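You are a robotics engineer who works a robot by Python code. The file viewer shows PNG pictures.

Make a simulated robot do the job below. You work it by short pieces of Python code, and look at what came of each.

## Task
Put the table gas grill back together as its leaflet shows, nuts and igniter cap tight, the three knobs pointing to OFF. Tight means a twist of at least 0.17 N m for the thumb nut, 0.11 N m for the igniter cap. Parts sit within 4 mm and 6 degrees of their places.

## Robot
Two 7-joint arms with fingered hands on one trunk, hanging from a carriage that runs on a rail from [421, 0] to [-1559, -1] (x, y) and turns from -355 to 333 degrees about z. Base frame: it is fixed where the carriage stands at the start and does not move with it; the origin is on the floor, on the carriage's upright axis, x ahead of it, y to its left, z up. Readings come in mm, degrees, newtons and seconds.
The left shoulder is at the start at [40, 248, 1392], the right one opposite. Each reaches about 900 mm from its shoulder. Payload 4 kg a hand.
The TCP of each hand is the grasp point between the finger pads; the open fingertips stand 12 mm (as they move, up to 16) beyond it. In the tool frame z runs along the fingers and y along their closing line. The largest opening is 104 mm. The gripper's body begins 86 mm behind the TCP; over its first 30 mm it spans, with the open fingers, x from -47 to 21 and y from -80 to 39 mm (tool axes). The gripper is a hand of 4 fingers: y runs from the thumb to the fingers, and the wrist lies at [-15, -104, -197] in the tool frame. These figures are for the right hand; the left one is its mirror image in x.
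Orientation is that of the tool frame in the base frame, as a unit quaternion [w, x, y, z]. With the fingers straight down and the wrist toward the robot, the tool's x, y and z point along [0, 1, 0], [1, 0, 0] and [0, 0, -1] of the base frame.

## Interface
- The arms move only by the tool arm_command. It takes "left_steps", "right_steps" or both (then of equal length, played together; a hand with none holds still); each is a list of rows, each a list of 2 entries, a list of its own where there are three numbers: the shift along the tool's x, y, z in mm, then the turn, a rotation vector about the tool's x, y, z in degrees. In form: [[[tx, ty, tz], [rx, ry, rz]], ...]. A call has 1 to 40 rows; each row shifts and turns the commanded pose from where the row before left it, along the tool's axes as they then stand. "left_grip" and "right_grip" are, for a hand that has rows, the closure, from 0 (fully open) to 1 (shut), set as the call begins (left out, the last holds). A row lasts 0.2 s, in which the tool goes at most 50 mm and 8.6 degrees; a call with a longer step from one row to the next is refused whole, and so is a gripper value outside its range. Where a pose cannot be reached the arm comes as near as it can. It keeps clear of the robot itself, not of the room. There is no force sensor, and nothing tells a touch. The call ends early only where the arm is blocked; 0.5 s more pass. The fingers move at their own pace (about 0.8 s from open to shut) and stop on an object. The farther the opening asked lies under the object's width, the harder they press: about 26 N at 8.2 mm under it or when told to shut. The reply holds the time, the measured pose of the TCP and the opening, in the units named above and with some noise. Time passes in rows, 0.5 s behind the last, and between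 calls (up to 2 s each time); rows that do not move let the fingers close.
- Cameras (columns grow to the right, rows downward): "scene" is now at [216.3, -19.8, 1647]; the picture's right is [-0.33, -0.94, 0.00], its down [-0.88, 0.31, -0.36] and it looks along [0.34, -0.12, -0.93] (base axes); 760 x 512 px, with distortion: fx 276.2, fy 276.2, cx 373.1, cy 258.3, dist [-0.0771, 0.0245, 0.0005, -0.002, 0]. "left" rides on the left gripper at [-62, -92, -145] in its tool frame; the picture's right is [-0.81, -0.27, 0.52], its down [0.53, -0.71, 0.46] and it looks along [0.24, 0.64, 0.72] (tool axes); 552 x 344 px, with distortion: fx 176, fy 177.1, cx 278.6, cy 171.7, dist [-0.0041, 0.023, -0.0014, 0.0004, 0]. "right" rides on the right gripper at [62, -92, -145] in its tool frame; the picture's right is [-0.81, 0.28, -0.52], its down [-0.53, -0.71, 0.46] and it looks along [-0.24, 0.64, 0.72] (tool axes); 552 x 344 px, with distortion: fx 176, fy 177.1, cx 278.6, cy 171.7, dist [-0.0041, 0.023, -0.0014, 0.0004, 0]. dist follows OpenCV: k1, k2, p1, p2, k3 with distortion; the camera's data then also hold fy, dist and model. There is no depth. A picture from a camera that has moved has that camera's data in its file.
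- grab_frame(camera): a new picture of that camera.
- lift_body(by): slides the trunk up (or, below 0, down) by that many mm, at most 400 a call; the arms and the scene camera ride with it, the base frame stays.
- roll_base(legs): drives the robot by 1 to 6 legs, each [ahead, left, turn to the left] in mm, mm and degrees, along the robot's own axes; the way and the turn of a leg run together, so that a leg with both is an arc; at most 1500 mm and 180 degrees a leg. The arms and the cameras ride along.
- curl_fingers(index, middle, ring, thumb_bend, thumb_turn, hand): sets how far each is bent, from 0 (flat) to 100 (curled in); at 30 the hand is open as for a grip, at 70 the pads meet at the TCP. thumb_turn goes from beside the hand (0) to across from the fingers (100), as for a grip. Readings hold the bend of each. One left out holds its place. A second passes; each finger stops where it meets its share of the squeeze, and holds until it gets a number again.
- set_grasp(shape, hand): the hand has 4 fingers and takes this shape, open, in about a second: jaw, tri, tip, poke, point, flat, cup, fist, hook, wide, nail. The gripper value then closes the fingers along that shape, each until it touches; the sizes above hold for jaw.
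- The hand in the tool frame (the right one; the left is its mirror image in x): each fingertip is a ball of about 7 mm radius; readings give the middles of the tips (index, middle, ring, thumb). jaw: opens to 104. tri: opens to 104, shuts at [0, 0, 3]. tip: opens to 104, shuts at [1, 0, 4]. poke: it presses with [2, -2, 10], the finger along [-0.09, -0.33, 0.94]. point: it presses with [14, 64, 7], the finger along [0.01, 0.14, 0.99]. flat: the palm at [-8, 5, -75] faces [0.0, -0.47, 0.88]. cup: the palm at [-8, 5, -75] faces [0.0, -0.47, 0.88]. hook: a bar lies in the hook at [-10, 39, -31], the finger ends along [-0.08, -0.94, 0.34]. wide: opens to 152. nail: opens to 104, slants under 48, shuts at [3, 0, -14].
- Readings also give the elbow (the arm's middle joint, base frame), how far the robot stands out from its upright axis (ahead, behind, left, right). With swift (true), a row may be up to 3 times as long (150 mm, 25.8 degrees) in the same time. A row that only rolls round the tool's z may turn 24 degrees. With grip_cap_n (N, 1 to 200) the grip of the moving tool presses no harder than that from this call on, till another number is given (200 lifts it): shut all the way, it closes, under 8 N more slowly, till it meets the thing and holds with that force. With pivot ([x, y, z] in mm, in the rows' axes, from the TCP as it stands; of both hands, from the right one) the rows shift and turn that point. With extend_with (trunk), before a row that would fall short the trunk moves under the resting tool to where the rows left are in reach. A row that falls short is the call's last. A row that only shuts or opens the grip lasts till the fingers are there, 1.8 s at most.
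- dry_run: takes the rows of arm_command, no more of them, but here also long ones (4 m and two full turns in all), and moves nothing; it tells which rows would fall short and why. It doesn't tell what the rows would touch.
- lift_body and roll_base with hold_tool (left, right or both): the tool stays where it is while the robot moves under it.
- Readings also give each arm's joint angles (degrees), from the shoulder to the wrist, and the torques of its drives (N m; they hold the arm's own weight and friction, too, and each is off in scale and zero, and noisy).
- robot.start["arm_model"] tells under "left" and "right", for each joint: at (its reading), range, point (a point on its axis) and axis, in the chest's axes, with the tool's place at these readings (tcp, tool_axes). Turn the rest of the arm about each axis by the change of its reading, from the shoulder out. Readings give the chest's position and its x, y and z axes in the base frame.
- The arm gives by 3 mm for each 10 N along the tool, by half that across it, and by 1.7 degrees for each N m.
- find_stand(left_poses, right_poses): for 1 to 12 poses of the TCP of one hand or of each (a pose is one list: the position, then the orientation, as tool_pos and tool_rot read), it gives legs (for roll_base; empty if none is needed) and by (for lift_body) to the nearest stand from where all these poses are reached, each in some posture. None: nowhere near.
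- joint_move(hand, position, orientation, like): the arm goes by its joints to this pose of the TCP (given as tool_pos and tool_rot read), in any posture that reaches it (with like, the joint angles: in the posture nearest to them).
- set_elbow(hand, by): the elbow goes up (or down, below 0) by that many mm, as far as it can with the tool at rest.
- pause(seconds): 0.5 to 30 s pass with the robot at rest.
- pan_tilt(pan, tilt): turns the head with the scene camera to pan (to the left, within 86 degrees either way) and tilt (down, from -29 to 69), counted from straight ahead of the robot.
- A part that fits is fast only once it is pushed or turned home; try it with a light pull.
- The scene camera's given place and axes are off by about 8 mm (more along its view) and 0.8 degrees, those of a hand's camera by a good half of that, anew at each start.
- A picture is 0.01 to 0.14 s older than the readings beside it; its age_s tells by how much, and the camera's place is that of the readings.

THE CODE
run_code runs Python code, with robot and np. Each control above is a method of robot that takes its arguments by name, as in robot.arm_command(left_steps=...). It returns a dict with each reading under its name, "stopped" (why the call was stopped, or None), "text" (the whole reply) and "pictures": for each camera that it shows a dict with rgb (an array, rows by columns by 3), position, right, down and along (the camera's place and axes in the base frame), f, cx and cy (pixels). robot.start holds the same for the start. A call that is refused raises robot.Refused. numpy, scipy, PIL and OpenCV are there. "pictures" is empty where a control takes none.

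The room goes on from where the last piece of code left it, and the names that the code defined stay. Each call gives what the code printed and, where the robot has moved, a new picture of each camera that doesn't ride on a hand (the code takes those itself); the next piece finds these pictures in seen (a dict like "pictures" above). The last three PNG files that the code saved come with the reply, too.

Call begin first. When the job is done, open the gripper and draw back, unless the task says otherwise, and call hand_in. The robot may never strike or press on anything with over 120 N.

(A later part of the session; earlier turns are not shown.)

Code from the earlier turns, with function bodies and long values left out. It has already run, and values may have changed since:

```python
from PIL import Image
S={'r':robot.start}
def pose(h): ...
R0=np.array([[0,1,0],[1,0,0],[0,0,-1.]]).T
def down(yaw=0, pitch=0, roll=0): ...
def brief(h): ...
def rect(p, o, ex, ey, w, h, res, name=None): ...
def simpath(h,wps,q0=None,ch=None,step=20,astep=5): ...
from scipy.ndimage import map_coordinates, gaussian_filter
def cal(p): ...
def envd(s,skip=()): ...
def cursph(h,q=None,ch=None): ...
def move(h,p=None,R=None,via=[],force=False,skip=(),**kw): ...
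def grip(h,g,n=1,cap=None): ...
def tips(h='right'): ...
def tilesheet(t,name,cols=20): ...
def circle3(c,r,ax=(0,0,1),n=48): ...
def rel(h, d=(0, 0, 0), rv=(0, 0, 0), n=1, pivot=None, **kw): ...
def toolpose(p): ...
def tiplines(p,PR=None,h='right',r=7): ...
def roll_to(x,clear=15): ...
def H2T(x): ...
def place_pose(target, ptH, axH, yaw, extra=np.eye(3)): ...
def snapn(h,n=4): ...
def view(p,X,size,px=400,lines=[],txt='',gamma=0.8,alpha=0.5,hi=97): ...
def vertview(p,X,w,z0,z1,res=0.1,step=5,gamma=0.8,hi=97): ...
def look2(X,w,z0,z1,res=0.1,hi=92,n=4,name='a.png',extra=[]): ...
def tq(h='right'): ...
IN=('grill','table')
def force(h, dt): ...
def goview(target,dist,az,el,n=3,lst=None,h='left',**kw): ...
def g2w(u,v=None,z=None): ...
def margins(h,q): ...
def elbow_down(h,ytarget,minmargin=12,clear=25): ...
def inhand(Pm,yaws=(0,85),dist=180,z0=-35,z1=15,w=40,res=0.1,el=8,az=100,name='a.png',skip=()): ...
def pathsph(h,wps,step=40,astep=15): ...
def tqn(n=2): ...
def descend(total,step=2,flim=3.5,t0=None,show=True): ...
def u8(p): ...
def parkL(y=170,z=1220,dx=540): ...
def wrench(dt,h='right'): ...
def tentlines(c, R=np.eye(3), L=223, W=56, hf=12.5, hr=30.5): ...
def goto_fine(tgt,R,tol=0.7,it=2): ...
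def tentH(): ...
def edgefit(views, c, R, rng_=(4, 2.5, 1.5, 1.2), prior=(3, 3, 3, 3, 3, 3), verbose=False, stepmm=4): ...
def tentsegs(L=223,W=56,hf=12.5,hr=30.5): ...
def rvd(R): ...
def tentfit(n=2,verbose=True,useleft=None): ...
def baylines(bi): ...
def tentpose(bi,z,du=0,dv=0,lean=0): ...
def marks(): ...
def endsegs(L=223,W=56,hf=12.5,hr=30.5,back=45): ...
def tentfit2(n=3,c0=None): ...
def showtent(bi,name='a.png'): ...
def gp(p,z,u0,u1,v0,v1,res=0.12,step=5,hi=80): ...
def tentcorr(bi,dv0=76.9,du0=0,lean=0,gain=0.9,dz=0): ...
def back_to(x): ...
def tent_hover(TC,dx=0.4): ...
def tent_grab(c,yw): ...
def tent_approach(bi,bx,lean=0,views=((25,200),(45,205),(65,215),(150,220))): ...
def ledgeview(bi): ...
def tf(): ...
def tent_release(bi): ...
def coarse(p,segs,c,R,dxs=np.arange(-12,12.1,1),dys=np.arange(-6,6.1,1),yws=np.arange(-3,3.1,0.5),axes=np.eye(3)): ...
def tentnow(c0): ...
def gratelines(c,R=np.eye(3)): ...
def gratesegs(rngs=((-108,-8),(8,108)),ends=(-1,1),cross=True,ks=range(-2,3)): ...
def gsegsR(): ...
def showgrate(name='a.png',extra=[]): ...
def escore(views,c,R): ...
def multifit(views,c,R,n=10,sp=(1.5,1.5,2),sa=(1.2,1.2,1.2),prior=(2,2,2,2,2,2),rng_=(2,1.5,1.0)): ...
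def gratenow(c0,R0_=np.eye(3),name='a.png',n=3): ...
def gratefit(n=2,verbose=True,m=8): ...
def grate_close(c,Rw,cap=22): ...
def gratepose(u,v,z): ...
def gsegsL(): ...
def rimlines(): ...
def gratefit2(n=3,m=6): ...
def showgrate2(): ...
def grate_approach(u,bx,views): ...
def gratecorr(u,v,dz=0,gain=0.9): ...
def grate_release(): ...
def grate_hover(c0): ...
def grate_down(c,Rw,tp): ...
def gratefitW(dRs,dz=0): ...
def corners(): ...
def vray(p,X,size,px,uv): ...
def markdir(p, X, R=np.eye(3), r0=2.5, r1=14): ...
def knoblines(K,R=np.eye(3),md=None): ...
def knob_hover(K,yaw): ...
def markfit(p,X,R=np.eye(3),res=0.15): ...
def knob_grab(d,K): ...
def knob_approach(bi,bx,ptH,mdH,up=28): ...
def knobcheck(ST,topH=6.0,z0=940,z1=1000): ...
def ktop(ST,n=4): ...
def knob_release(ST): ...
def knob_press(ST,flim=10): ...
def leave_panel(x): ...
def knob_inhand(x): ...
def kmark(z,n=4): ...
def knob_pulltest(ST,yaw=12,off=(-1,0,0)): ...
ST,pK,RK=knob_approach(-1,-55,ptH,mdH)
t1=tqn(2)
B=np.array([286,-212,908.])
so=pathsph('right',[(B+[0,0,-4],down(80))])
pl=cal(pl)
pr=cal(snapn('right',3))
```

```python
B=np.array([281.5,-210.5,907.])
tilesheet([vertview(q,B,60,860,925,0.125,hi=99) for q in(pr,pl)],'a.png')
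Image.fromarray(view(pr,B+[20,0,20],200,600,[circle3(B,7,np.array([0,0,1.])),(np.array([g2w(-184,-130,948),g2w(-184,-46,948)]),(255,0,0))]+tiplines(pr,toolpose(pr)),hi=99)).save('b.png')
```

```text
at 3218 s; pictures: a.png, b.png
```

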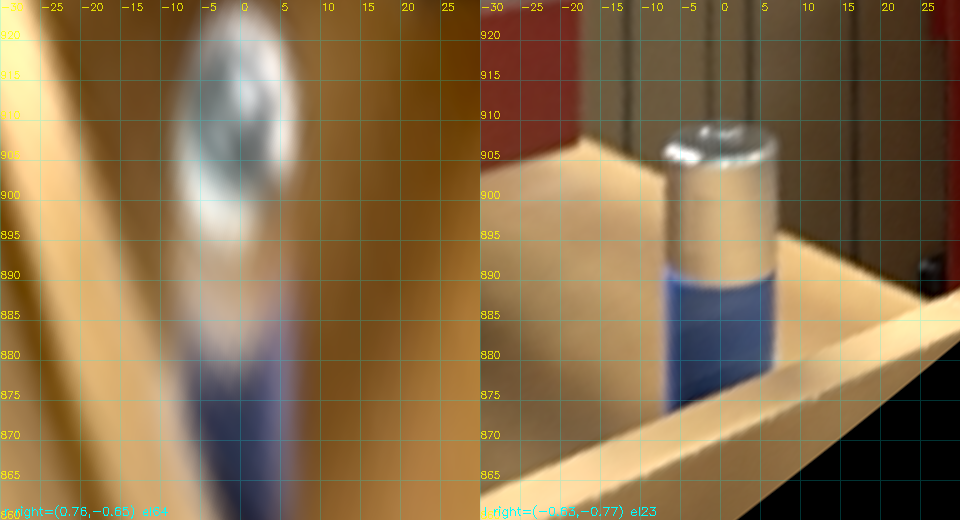

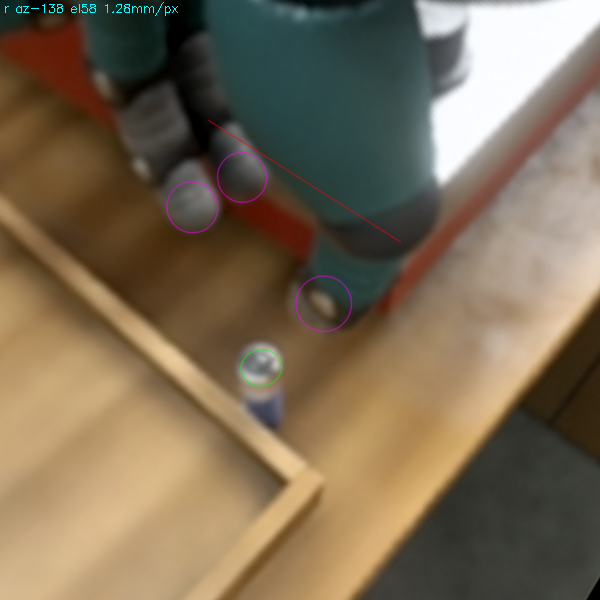

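```python
B=np.array([281.3,-210.3,907.3]);R=down(82);G=B-R@H2T([-2.5,0,1.2]);print(G)
move('right',G+[0,0,25],R,skip=IN,step=15,quiet=True);print(goto_fine(G+[0,0,25],R,tol=0.8,it=2))
rel('right',[0,0,-14],n=3);rel('right',[0,0,-1]);t0=tqn(2);dn,F=descend(10,3.4,3,t0);brief('right');tips()
T=look2(B,70,870,935,res=0.15,name=None,hi=99);P,Rm=toolpose(S['pr']);print('battery in H',R0@Rm.T@(B-P))
tilesheet(T+[view(S['pr'],B,70,434,[circle3(B,7,np.array([0,0,1.]))]+tiplines(S['pr'],(P,Rm)),hi=99)],'a.png')
```

```text
[ 281.6 -207.8  906.1]
[-1.5  1.7  0.8]
3:z912.6 F[-0.4 -0.2 -0. ] | 7:z910.2 F[-0.2 -0.2  0.1] | 10:z906.0 F[-0.1 -0.2 -0.2]
right t 3225.3 pos [ 279.9 -207.1  906. ] yaw 81.6 z [-0.0, -0.006, -1.0] open 33.0 q [20.4, 31.4, -45.2, 64.6, 82.1, -52.6, -83.4] elb [-17.3, -402.2, 1276.1]
tri open 33.0 bend [58.0, 58.0, 95.0, 57.0, 100.0] tips [[8.5, 22.4, 3.8], [-8.6, 22.7, 3.4], [-25.6, -7.5, -55.5], [-0.4, -24.9, 3.1]]
battery in H [-3.  -1.1  0.9]
at 3226 s; pictures: scene, a.png
```

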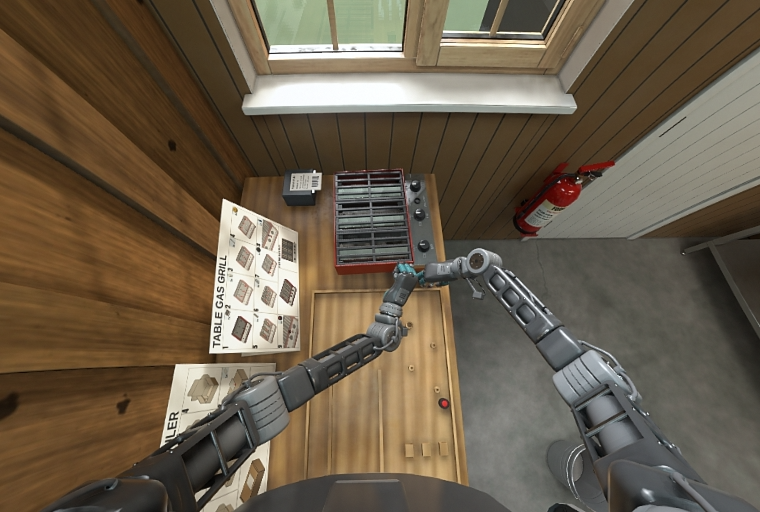

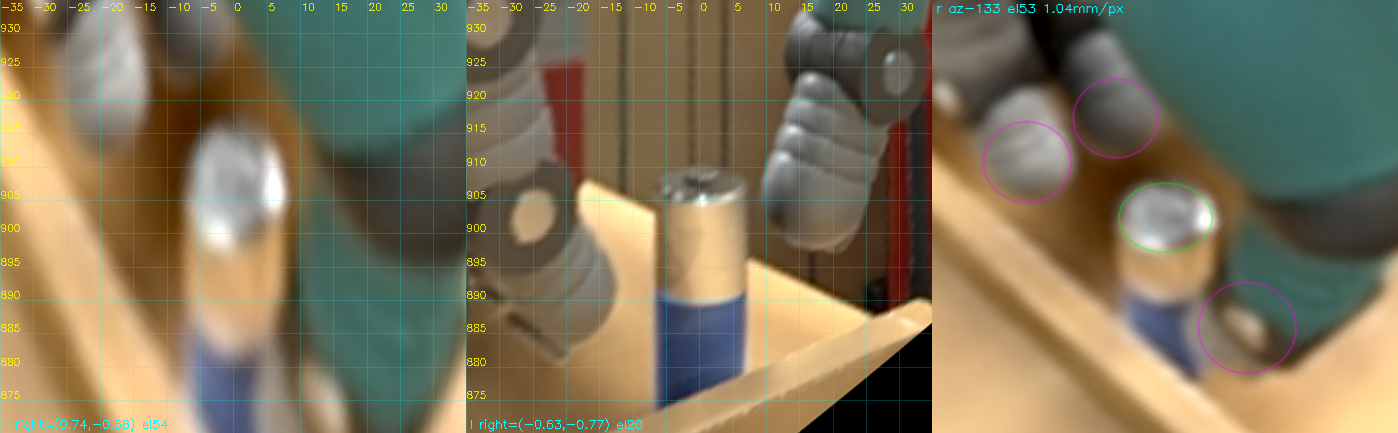

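```python
rel('right',R@H2T([-0.5,-1.0,-0.8]));grip('right',0.82,n=2,cap=4);tips()
T=look2(B,70,870,935,res=0.15,name=None,hi=99,n=2);P,Rm=toolpose(S['pr']);print('battery in H',R0@Rm.T@(B-P))
V1=[T[1],view(S['pr'],B,70,434,[circle3(B,7,np.array([0,0,1.]))]+tiplines(S['pr'],(P,Rm)),hi=99)]
grip('right',1,cap=4);tips()
T=look2(B,70,870,935,res=0.15,name=None,hi=99,n=2);P,Rm=toolpose(S['pr']);print('battery in H',R0@Rm.T@(B-P))
tilesheet(V1+[T[1],view(S['pr'],B,70,434,[circle3(B,7,np.array([0,0,1.]))]+tiplines(S['pr'],(P,Rm)),hi=99)],'a.png',2)
```

```text
tri open 16.9 bend [62.0, 62.0, 95.0, 63.0, 100.0] tips [[9.0, 16.6, 4.5], [-9.0, 17.2, 3.9], [-25.2, -8.0, -54.8], [0.5, -18.4, 2.9]]
battery in H [-2.8  0.5  2.1]
tri open 6.4 bend [67.0, 68.0, 98.0, 68.0, 100.0] tips [[9.2, 10.4, 3.6], [-9.5, 9.1, 4.0], [-24.3, -6.9, -60.0], [-0.3, -11.3, 3.2]]
battery in H [-2.9  0.4  2.2]
at 3230 s; pictures: scene, a.png
```

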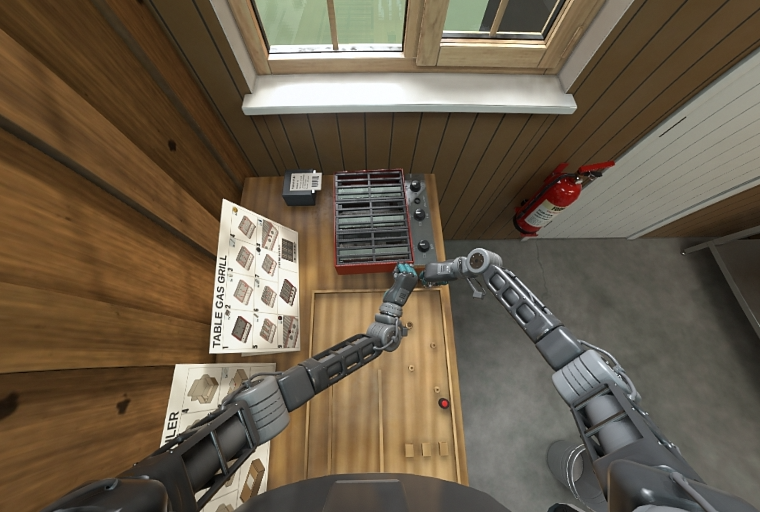

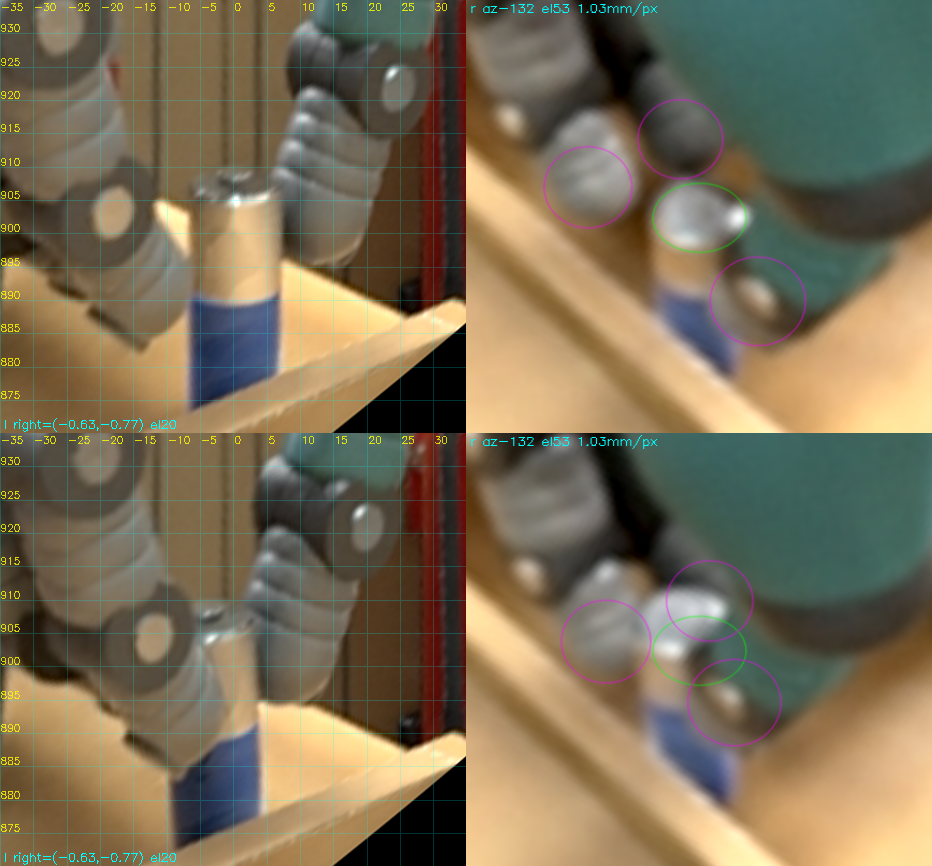

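```python
rel('right',[0,0,4],n=1);tips();rel('right',[0,0,12],n=2);T=look2(B,70,865,945,res=0.17,name=None,hi=99,n=2);tips();tilesheet(T,'a.png')
```

```text
tri open 5.9 bend [67.0, 69.0, 100.0, 68.0, 100.0] tips [[9.2, 10.4, 3.6], [-9.5, 9.1, 4.0], [-24.7, -5.9, -61.8], [-0.3, -11.3, 3.2]]
tri open 5.9 bend [67.0, 68.0, 100.0, 68.0, 100.0] tips [[9.2, 10.4, 3.6], [-9.5, 9.1, 4.0], [-24.7, -5.9, -61.8], [-0.3, -11.3, 3.2]]
at 3232 s; pictures: scene, a.png
```

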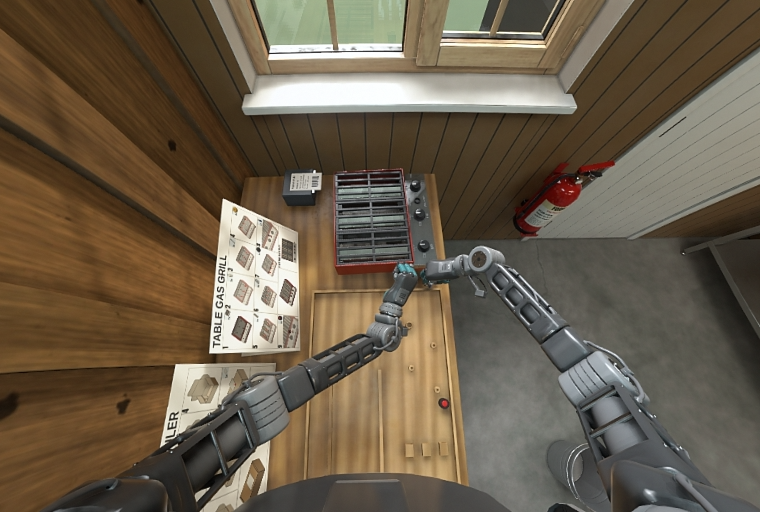

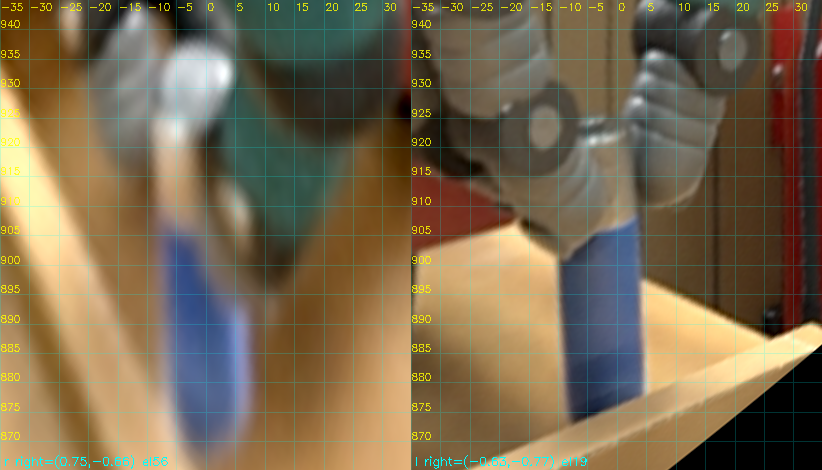

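```python
rel('right',[0,0,56],n=7);P,R=pose('right')
move('right',P+[0,0,70],R,skip=IN,step=15,quiet=True);tips()
Pm=np.array([240,-200,1070.]);move('right',Pm,down(70),skip=('grill',),step=20,astep=5,quiet=True)
P,Ra=pose('left');move('left',P+[0,40,80],Ra,quiet=True)
T=inhand(Pm,yaws=(70,-10),z0=-55,z1=15,w=40,res=0.125,el=0,name=None);tips();tilesheet(T,'a.png')
```

```text
tri open 5.9 bend [67.0, 68.0, 100.0, 68.0, 100.0] tips [[9.2, 10.4, 3.6], [-9.5, 9.1, 4.0], [-24.7, -5.9, -61.8], [-0.3, -11.3, 3.2]]
tri open 5.2 bend [67.0, 68.0, 100.0, 68.0, 100.0] tips [[9.2, 10.4, 3.6], [-9.5, 9.1, 4.0], [-24.7, -5.9, -61.8], [-0.3, -11.3, 3.2]]
at 3244 s; pictures: scene, a.png
```

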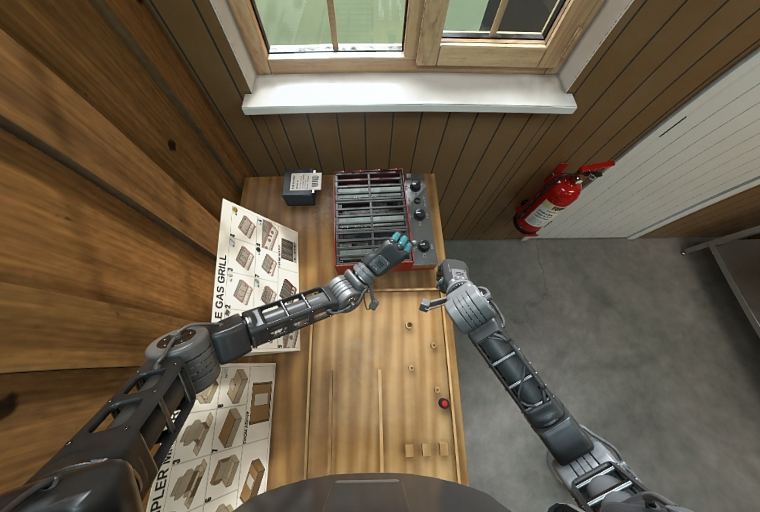

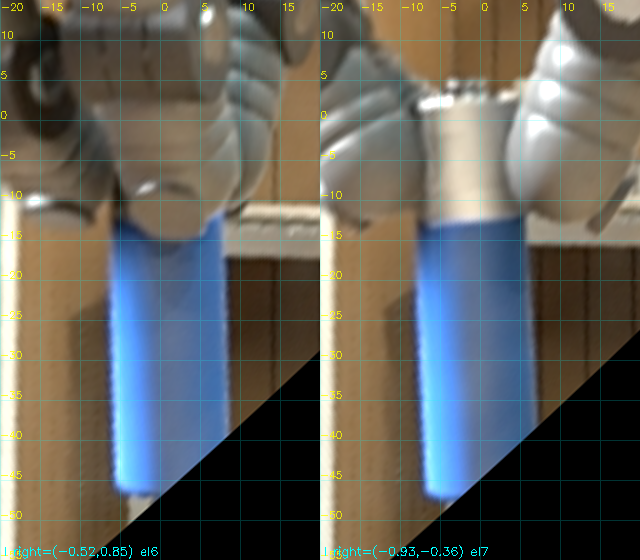

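```python
bptH=np.array([-0.9,1.2,-46.3]);baxH=np.array([0.05,0.005,1.])
TB=g2w(58,-88.5,956.5);print(TB)
move('right',[270,-215,1090],down(0),skip=('grill',),step=20,astep=5,quiet=True);elbow_down('right',440);parkL();roll_to(108);brief('right');tips()
move('right',[560,-215,1130],down(0),skip=('grill',),step=20,astep=5,quiet=True)
TV=[]
for az in(130,60):
    p=goview(TB,170,az,45,lst=TV,pix=((390,450),(120,220)),daz=10,delv=3,tries=3000)
tilesheet([view(cal(q),TB,60,480,[circle3(TB,10.25,np.array([0,0,1.])),circle3(TB,8,np.array([0,0,1.]))],hi=99) for q in TV],'a.png')
```

```text
[ 569.1 -176.5  956.5]
left t 3250.3 pos [ 368.4  170.6 1219.8] yaw -5.0 z [0.258, -0.027, -0.966] open 0.0 q [5.2, 16.4, -16.4, 121.5, 2.3, -71.3, 19.6] elb [-70.0, 328.9, 1230.5]
chest [107.9, -0.9, 1539.1]
right t 3252.6 pos [ 549.9 -215.2 1091.7] yaw -0.2 z [-0.001, 0.004, -1.0] open 5.2 q [-5.1, 33.7, -23.8, 120.2, 6.9, -68.4, 37.4] elb [150.4, -421.1, 1262.3]
tri open 5.2 bend [67.0, 68.0, 100.0, 68.0, 100.0] tips [[9.2, 10.4, 3.6], [-9.5, 9.1, 4.0], [-24.7, -5.9, -61.8], [-0.3, -11.3, 3.2]]
no view 68
at 3259 s; pictures: scene, a.png
```

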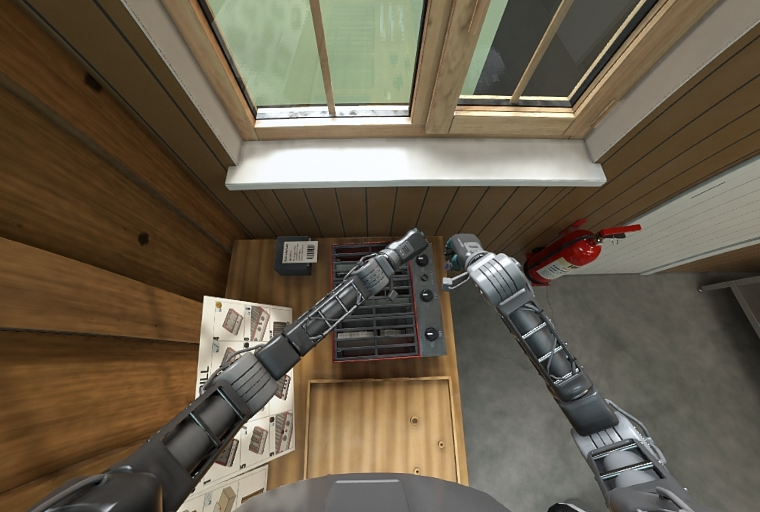

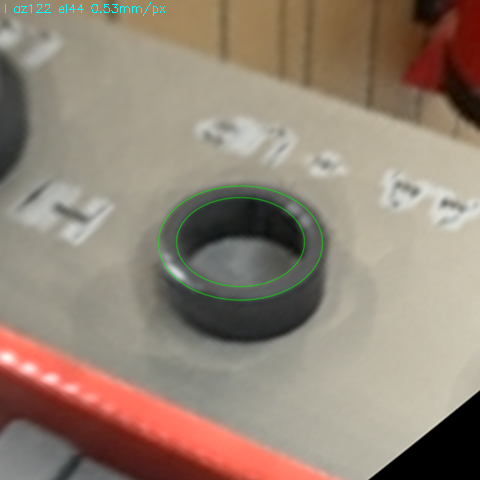

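```python
Rb=place_pose(TB,bptH,baxH,0);so=pathsph('right',[(Rb[0]+[0,0,40],Rb[1]),(Rb[0]+[0,0,-38],Rb[1])])
p=goview(TB+[0,0,5],190,80,42,lst=TV,pix=((390,460),(110,230)),daz=10,delv=2,tries=4000,so=so)
if p is None: p=goview(TB+[0,0,5],220,85,42,lst=TV,pix=((380,470),(100,240)),daz=10,delv=2,tries=4000,so=so)
tilesheet([view(cal(q),TB,40,480,[circle3(TB,10.25,np.array([0,0,1.])),circle3(TB,8,np.array([0,0,1.]))],hi=99) for q in TV],'a.png')
```

```text
at 3260 s; pictures: scene, a.png
```

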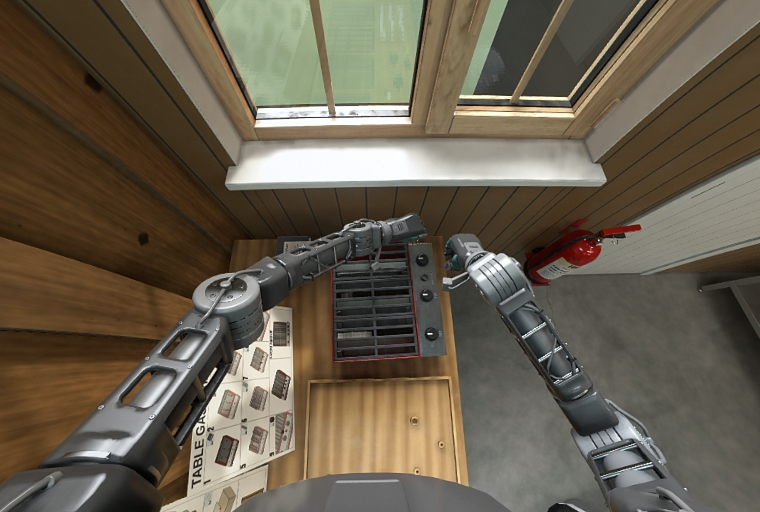

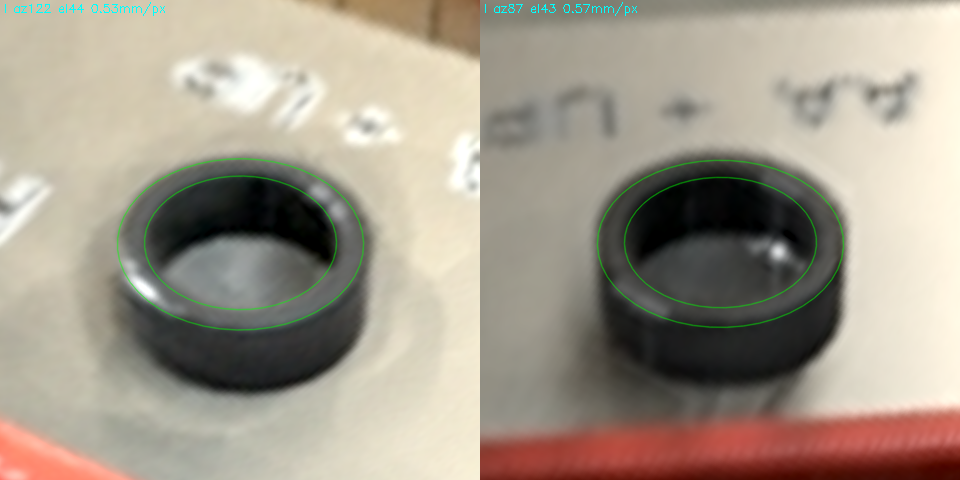

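```python
TB=np.array([568.9,-176.9,956.3]);pB,RB=place_pose(TB,bptH,baxH,0);print(pB)
move('right',pB+[0,0,50],RB,skip=('grill',),step=20,astep=5,quiet=True);move('right',pB+[0,0,12],RB,skip=IN,step=10,quiet=True);print(goto_fine(pB+[0,0,12],RB,tol=0.6,it=2))
T=look2(TB,44,935,1010,res=0.12,name=None,hi=97);P,Rm=toolpose(S['pr']);print('battery bottom',P+Rm@H2T(bptH),Rm@H2T(baxH));tilesheet(T,'a.png')
```

```text
[ 567.5 -178.3 1002.6]
[-0.   0.7  0.7]
battery bottom [ 568.7 -176.1  969.2] [ 0. -0.  1.]
at 3266 s; pictures: scene, a.png
```

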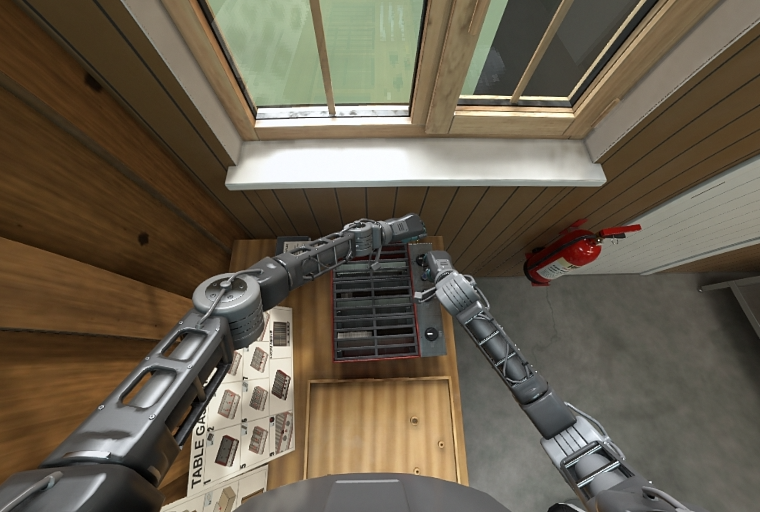

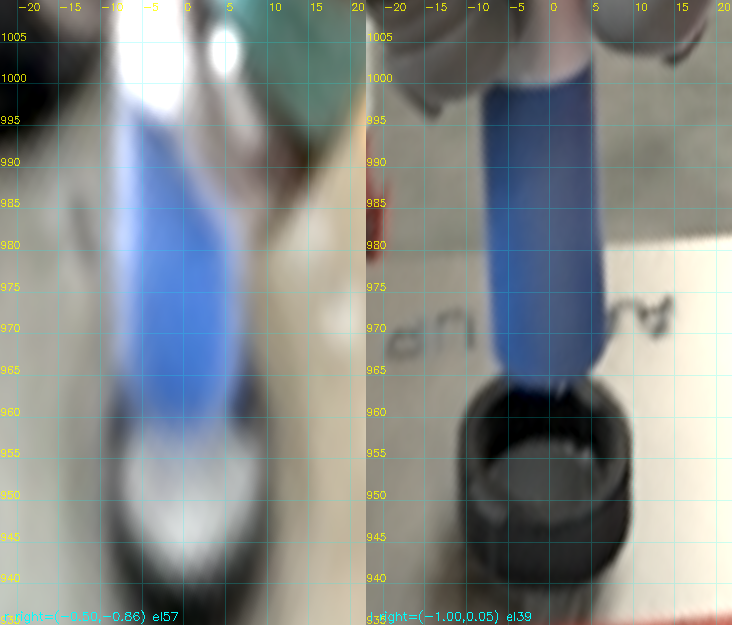

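```python
rel('right',[0.4,-1.3,-8],rv=[0,-2.7,0],n=3,pivot=H2T(bptH))
T=look2(TB,44,935,1005,res=0.12,name=None,hi=97);P,Rm=toolpose(S['pr']);print('battery bottom',P+Rm@H2T(bptH),Rm@H2T(baxH));tilesheet(T,'a.png');tips()
```

```text
battery bottom [ 570.1 -176.4  960.6] [-0. -0.  1.]
tri open 4.6 bend [66.0, 68.0, 100.0, 68.0, 100.0] tips [[9.2, 10.4, 3.6], [-8.5, 9.2, 4.8], [-24.7, -5.9, -61.8], [-0.2, -10.3, 2.5]]
at 3267 s; pictures: scene, a.png
```

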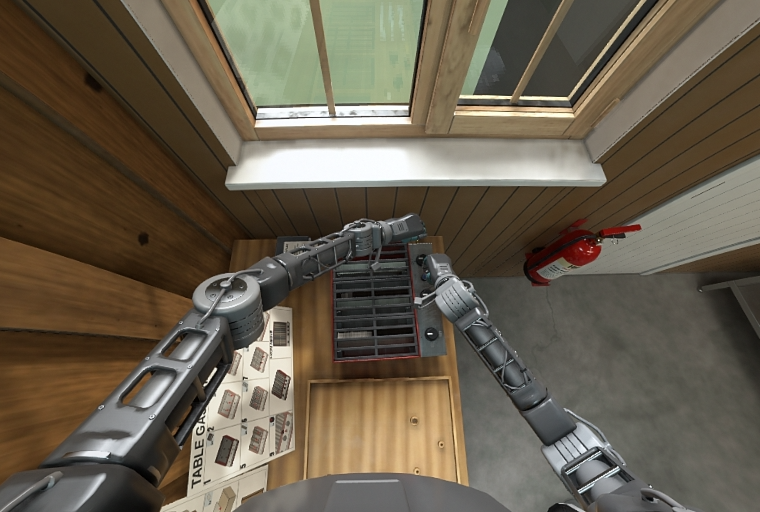

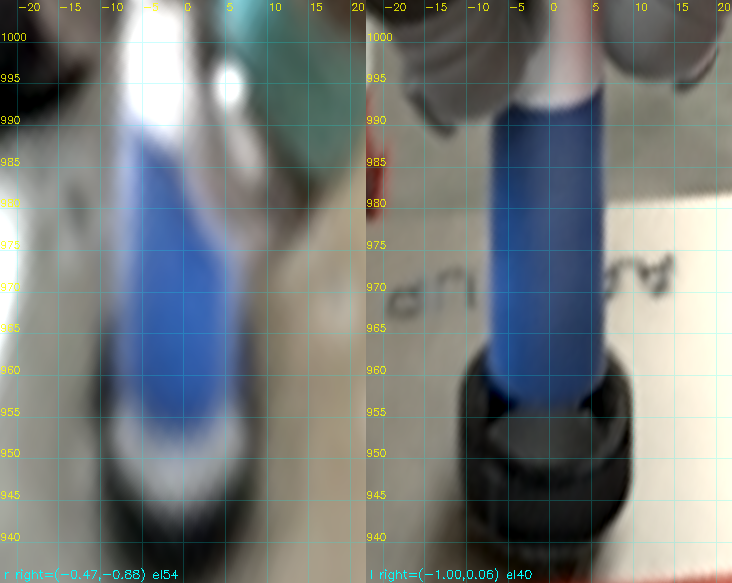

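```python
rel('right',[0,0,-1]);t0=tqn(2);dn,F=descend(16,2.7,2.5,t0)
T=look2(TB,44,935,1005,res=0.12,name=None,hi=97);P,Rm=toolpose(S['pr']);print('battery bottom',P+Rm@H2T(bptH));tilesheet(T,'a.png');tips()
```

```text
3:z1004.3 F[-0.6 -0.5  0.3] | 5:z1002.3 F[1.5 1.  0.3] | 8:z1000.3 F[-0.1  1.   3.9]
battery bottom [ 570.1 -176.4  953.6]
tri open 5.8 bend [66.0, 69.0, 100.0, 68.0, 100.0] tips [[9.2, 10.4, 3.6], [-8.2, 9.4, 2.7], [-24.7, -5.9, -61.8], [-0.2, -10.3, 2.5]]
at 3271 s; pictures: scene, a.png
```

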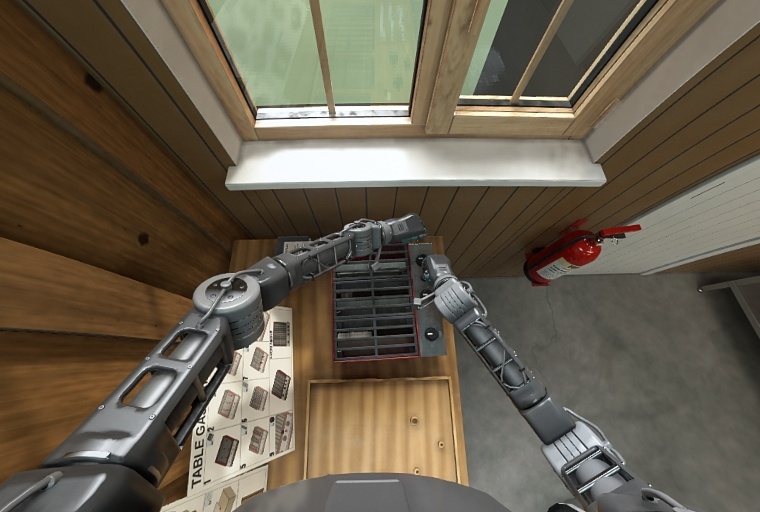

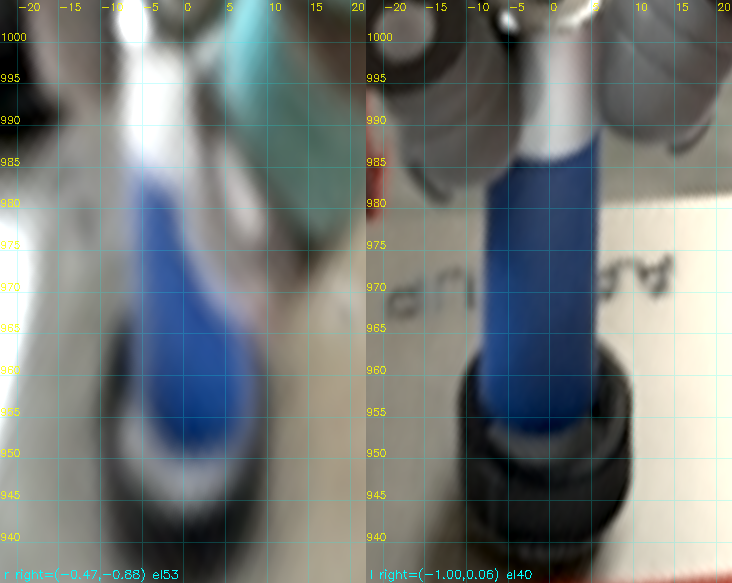

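```python
rel('right',[0,0,4]);T0=look2(TB,36,938,998,res=0.12,name=None,hi=97);P,Rm=toolpose(S['pr']);print('battery bottom',P+Rm@H2T(bptH))
rel('right',[-0.3,1.8,0]);T=look2(TB,36,938,998,res=0.12,name=None,hi=97);P,Rm=toolpose(S['pr']);print('battery bottom',P+Rm@H2T(bptH));tilesheet(T0+T,'a.png');tips()
```

```text
battery bottom [ 569.  -177.9  954.9]
battery bottom [ 569.2 -175.7  956.9]
tri open 5.5 bend [66.0, 68.0, 100.0, 68.0, 100.0] tips [[9.2, 10.4, 3.6], [-7.9, 8.7, 3.5], [-24.7, -5.9, -61.8], [-0.2, -10.3, 2.5]]
at 3273 s; pictures: scene, a.png
```

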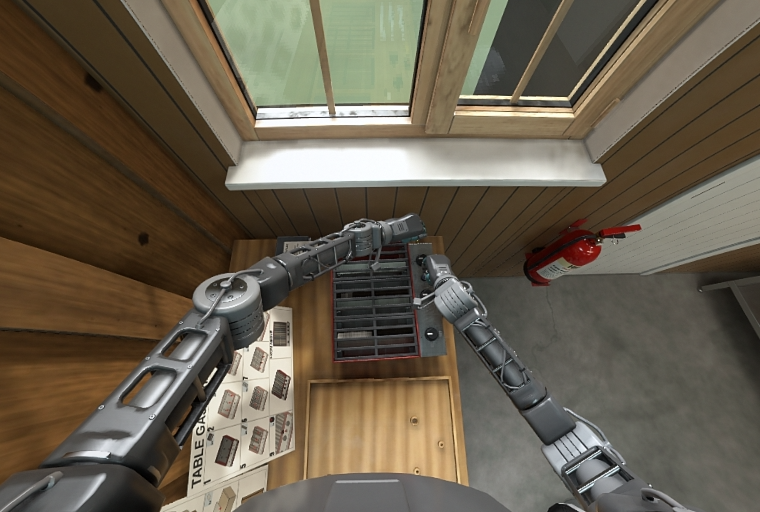

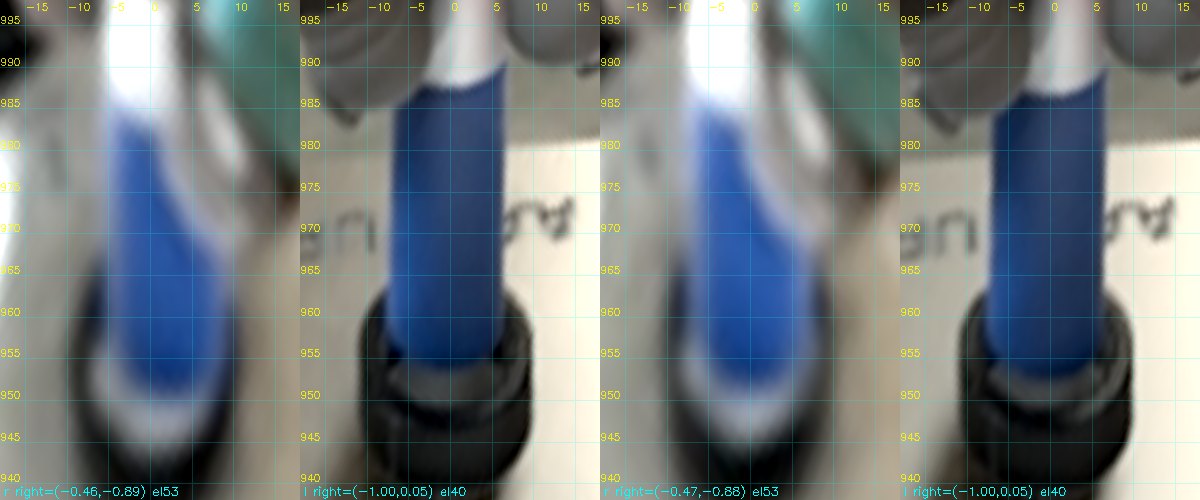

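```python
rel('right',[-0.2,0.7,-0.7]);t0=tqn(2);dn,F=descend(8,1.6,2.2,t0)
T=look2(TB,36,938,998,res=0.12,name=None,hi=97);P,Rm=toolpose(S['pr']);print('battery bottom',P+Rm@H2T(bptH));tilesheet(T,'a.png');tips()
```

```text
2:z1000.8 F[1.4 0.2 0.4] | 3:z999.1 F[ 0.1 -0.1  2.4]
battery bottom [ 570.1 -175.4  953.5]
tri open 3.9 bend [67.0, 70.0, 100.0, 69.0, 100.0] tips [[9.0, 10.5, 3.4], [-8.8, 8.2, 2.8], [-24.2, -5.4, -62.1], [-0.1, -10.5, 3.3]]
at 3276 s; pictures: scene, a.png
```

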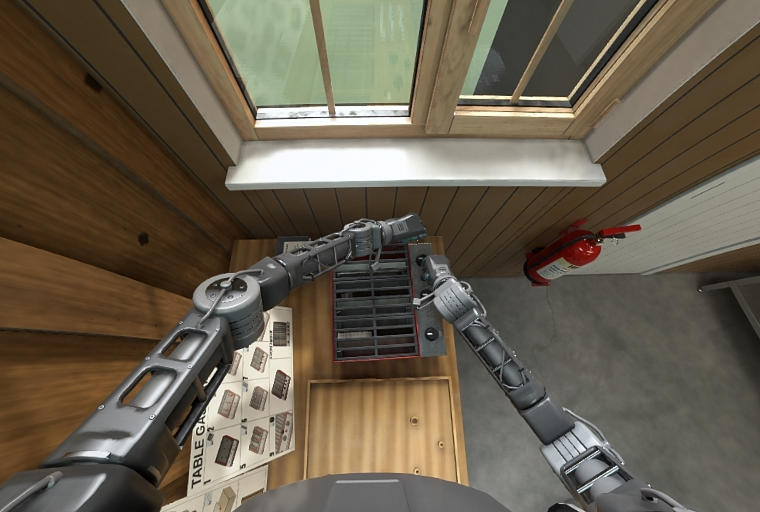

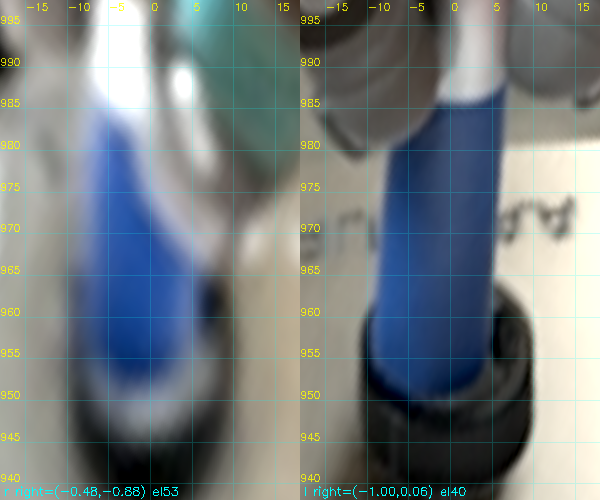

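```python
def batfit(q,zs=(963,980),res=0.1,w=30):
    n=TB-q['position'];n[2]=0;n/=np.linalg.norm(n);e1=np.cross(n,[0,0,1]);z1=zs[1];im=rect(q,np.r_[TB[:2],z1]-e1*w/2,e1,[0,0,-1],w,zs[1]-zs[0],res).astype(float)
    b=gaussian_filter(im[...,2]-im[...,0],(8,1.5));zz=[];cc=[]
    for r in range(5,b.shape[0]-5,10):
        v=b[r];pk=np.percentile(v,80);bl=np.median(v[:30]);br=np.median(v[-30:]);i=int(np.median(np.where(v>=pk)[0]));a=i;c=i
        while a>0 and v[a]>(bl+v[a+12:a+25].mean())/2 or a>i-40 and a>0: a-=1
        while c<len(v)-1 and v[c]>(br+v[max(c-25,0):c-12].mean())/2 or c<i+40 and c<len(v)-1: c+=1
        zz.append(z1-r*res);cc.append([(a+0.5)*res-w/2,(c+0.5)*res-w/2])
    cc=np.array(cc);k=np.polyfit(np.array(zz)-957,cc.mean(1),1);return 'foot %.2f tilt %.1f width %.1f'%(k[1],np.degrees(k[0]),np.median(cc[:,1]-cc[:,0]))
rel('right',[0,0,6],n=2);bptH2=np.array([1.5,1.0,-43.5]);T0=look2(TB,36,938,998,res=0.12,name=None,hi=97);print(batfit(S['pl']))
rel('right',[-1.7,0,-1.5],rv=[0,3.2,0],n=2,pivot=H2T(bptH2));T=look2(TB,36,938,998,res=0.12,name=None,hi=97);print(batfit(S['pl']));brief('right');tilesheet(T0+T,'a.png');tips()
```

```text
foot -1.58 tilt 3.5 width 14.6
foot 0.29 tilt 1.8 width 14.4
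right t 3278.5 pos [ 564.9 -177.4 1001.7] yaw -0.2 z [0.044, 0.01, -0.999] open 3.8 q [-3.9, 25.4, -30.2, 104.3, -4.8, -55.1, 41.3] elb [151.6, -375.2, 1239.6]
tri open 3.8 bend [67.0, 69.0, 100.0, 69.0, 100.0] tips [[9.0, 10.5, 3.4], [-8.7, 8.4, 4.2], [-24.2, -5.4, -62.1], [-0.1, -10.5, 3.3]]
at 3278 s; pictures: scene, a.png
```

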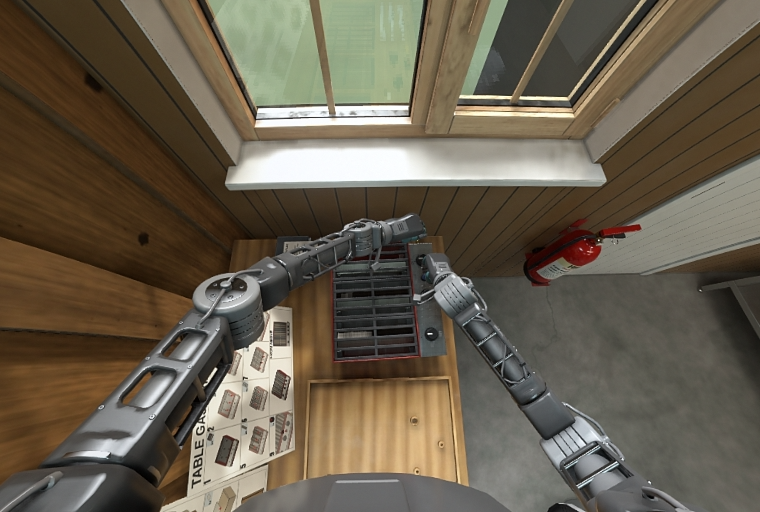

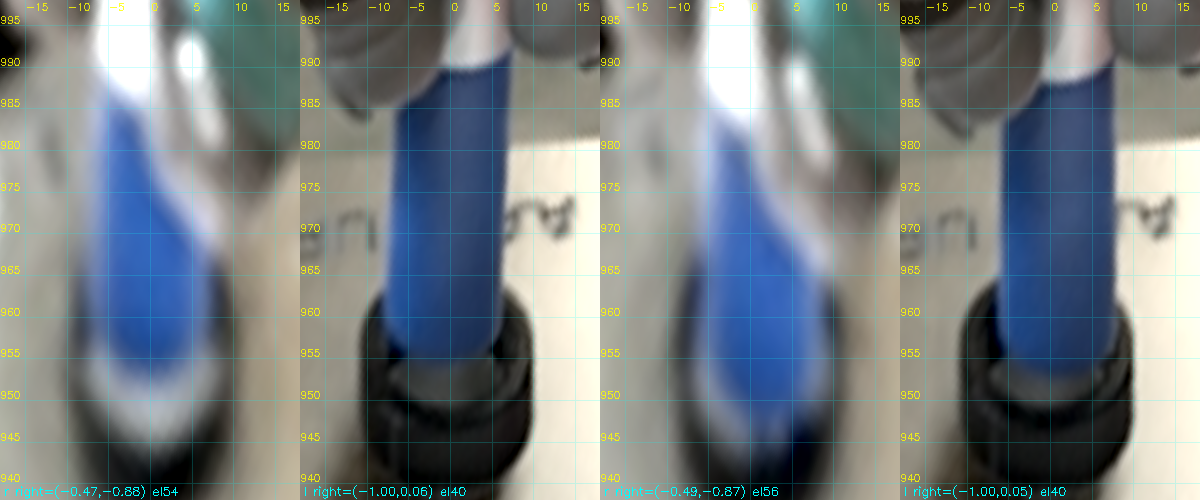

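```python
rel('right',[0.7,0.2,-0.7]);t0=tqn(2);TT=[]
T=look2(TB,30,940,985,res=0.12,name=None,hi=97,n=3);print(batfit(S['pl']),pose('right')[0]);TT+=T
rel('right',[0,0,-1]);T=look2(TB,30,940,985,res=0.12,name=None,hi=97,n=3);print(batfit(S['pl']),pose('right')[0],force('right',tq()-t0));TT+=T
tilesheet(TT,'a.png',4)
```

```text
foot 0.16 tilt 0.9 width 14.1 [ 566.4 -178.3 1002.3]
foot 0.66 tilt 0.1 width 13.8 [ 566.8 -177.2 1001. ] [ 0.2  0.  -0.4]
at 3281 s; pictures: scene, a.png
```

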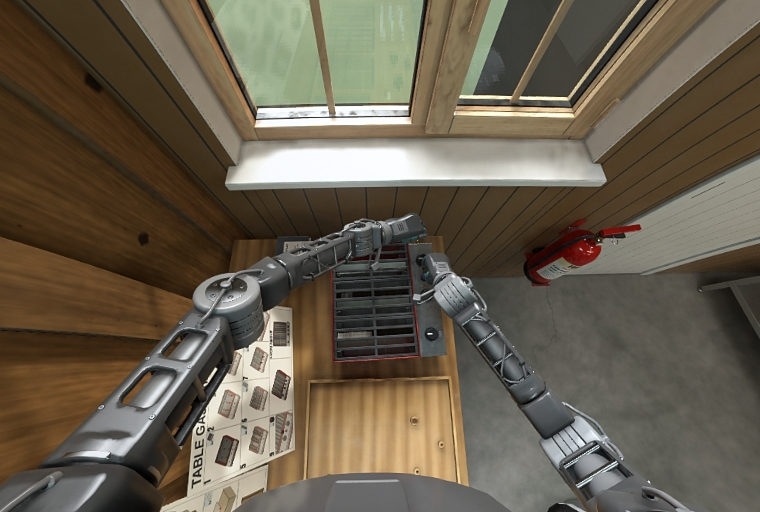

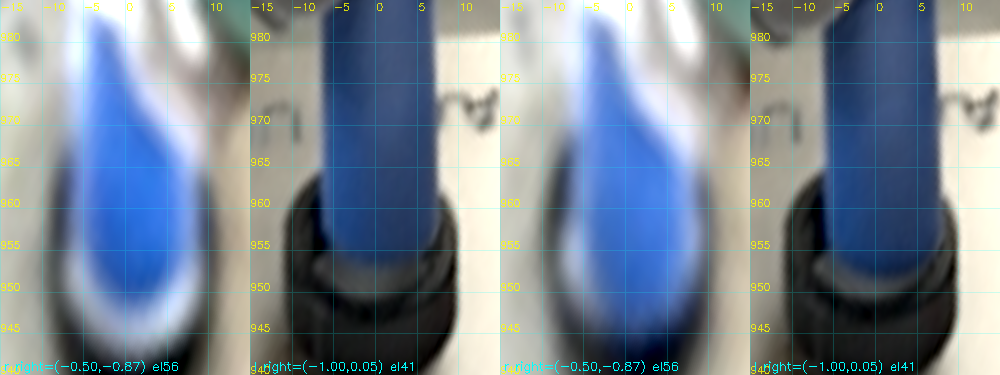

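```python
def footx():
    q=cal(snapn('left',3));s=batfit(q,zs=(961,975));S['pl']=q;n=TB-q['position'];n[2]=0;n/=np.linalg.norm(n);e1=np.cross(n,[0,0,1])
    im=rect(q,np.r_[TB[:2],957]-e1*15,e1,[0,0,-1],30,4,0.1).astype(float).mean((0,2));g=np.gradient(gaussian_filter(im,2));l=g[:70].argmin();r=230+g[230:].argmax();tc=((l+r)/2+0.5)*0.1-15
    w=s.split();f=float(w[1])+np.radians(float(w[3]))*11   # centre at z 968
    return f-tc,s,tc
for i in range(3):
    e,s,tc=footx();print('err %.2f'%e,s,'tube %.2f'%tc)
    if abs(e)<0.35: break
    rel('right',[float(np.clip(e,-1.5,1.5)),0,0])
t0=tqn(1);TT=[]
for i in range(4):
    rel('right',[0,0,-1.2]);F=force('right',tq()-t0);e,s,tc=footx();print(pose('right')[0],F,'err %.2f'%e,s);TT.append(vertview(S['pl'],TB,30,940,985,0.12,hi=97))
    if F[2]>1.8: break
tilesheet(TT,'a.png',4)
```

```text
err 1.18 foot 0.49 tilt 1.0 width 14.2 tube -0.50
err 0.15 foot -0.35 tilt 0.0 width 14.2 tube -0.50
[ 566.5 -176.5  999.4] [ 0.6  0.1 -0.8] err -0.16 foot -0.56 tilt -0.5 width 14.0
[ 567.9 -177.   997.4] [ 0.5  0.1 -0.7] err -0.06 foot -0.54 tilt -0.1 width 13.8
[ 568.3 -177.3  996.1] [-0.1  0.1  0.5] err -0.06 foot -0.39 tilt -0.9 width 13.6
[ 566.8 -176.5  995.4] [ 0.3 -0.1 -0.6] err 0.14 foot -0.36 tilt -0.0 width 13.7
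at 3283 s; pictures: scene, a.png
```

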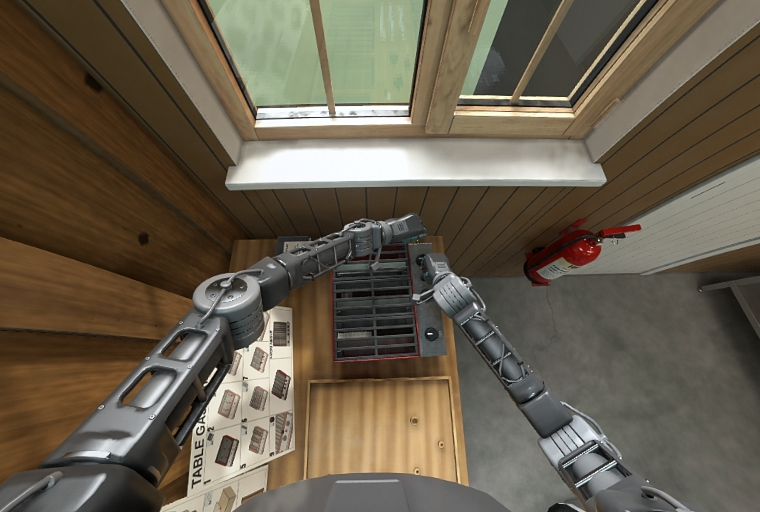

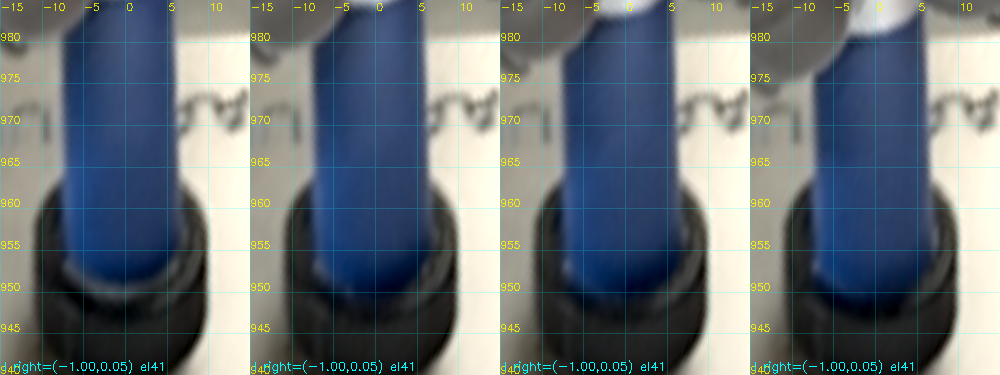

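```python
dn,F=descend(24,3,2.5,t0)
T=look2(TB,50,938,995,res=0.12,name=None,hi=97);brief('right');tilesheet(T,'a.png');tips()
```

```text
3:z993.9 F[ 0.2  0.1 -0.2] | 6:z989.9 F[-0.3  0.2  0.2] | 9:z986.7 F[ 1.   0.2 -1.1] | 12:z985.2 F[ 0.2 -0.2  0.3] | 15:z981.7 F[-0.  -0.4  0.1] | 18:z978.2 F[ 2.3 -0.2 -1.3] | 21:z974.1 F[ 0.4 -0.3 -0.5] | 24:z972.3 F[ 0.7 -0.4 -0. ]
right t 3288.6 pos [ 567.9 -176.2  972.3] yaw -0.3 z [0.042, 0.008, -0.999] open 4.0 q [-3.6, 23.7, -30.8, 98.6, -6.7, -50.6, 42.0] elb [153.0, -366.2, 1237.2]
tri open 4.0 bend [69.0, 70.0, 99.0, 68.0, 100.0] tips [[9.3, 9.2, 3.3], [-9.1, 7.1, 3.8], [-25.3, -6.7, -61.1], [1.0, -10.0, 2.3]]
at 3289 s; pictures: scene, a.png
```

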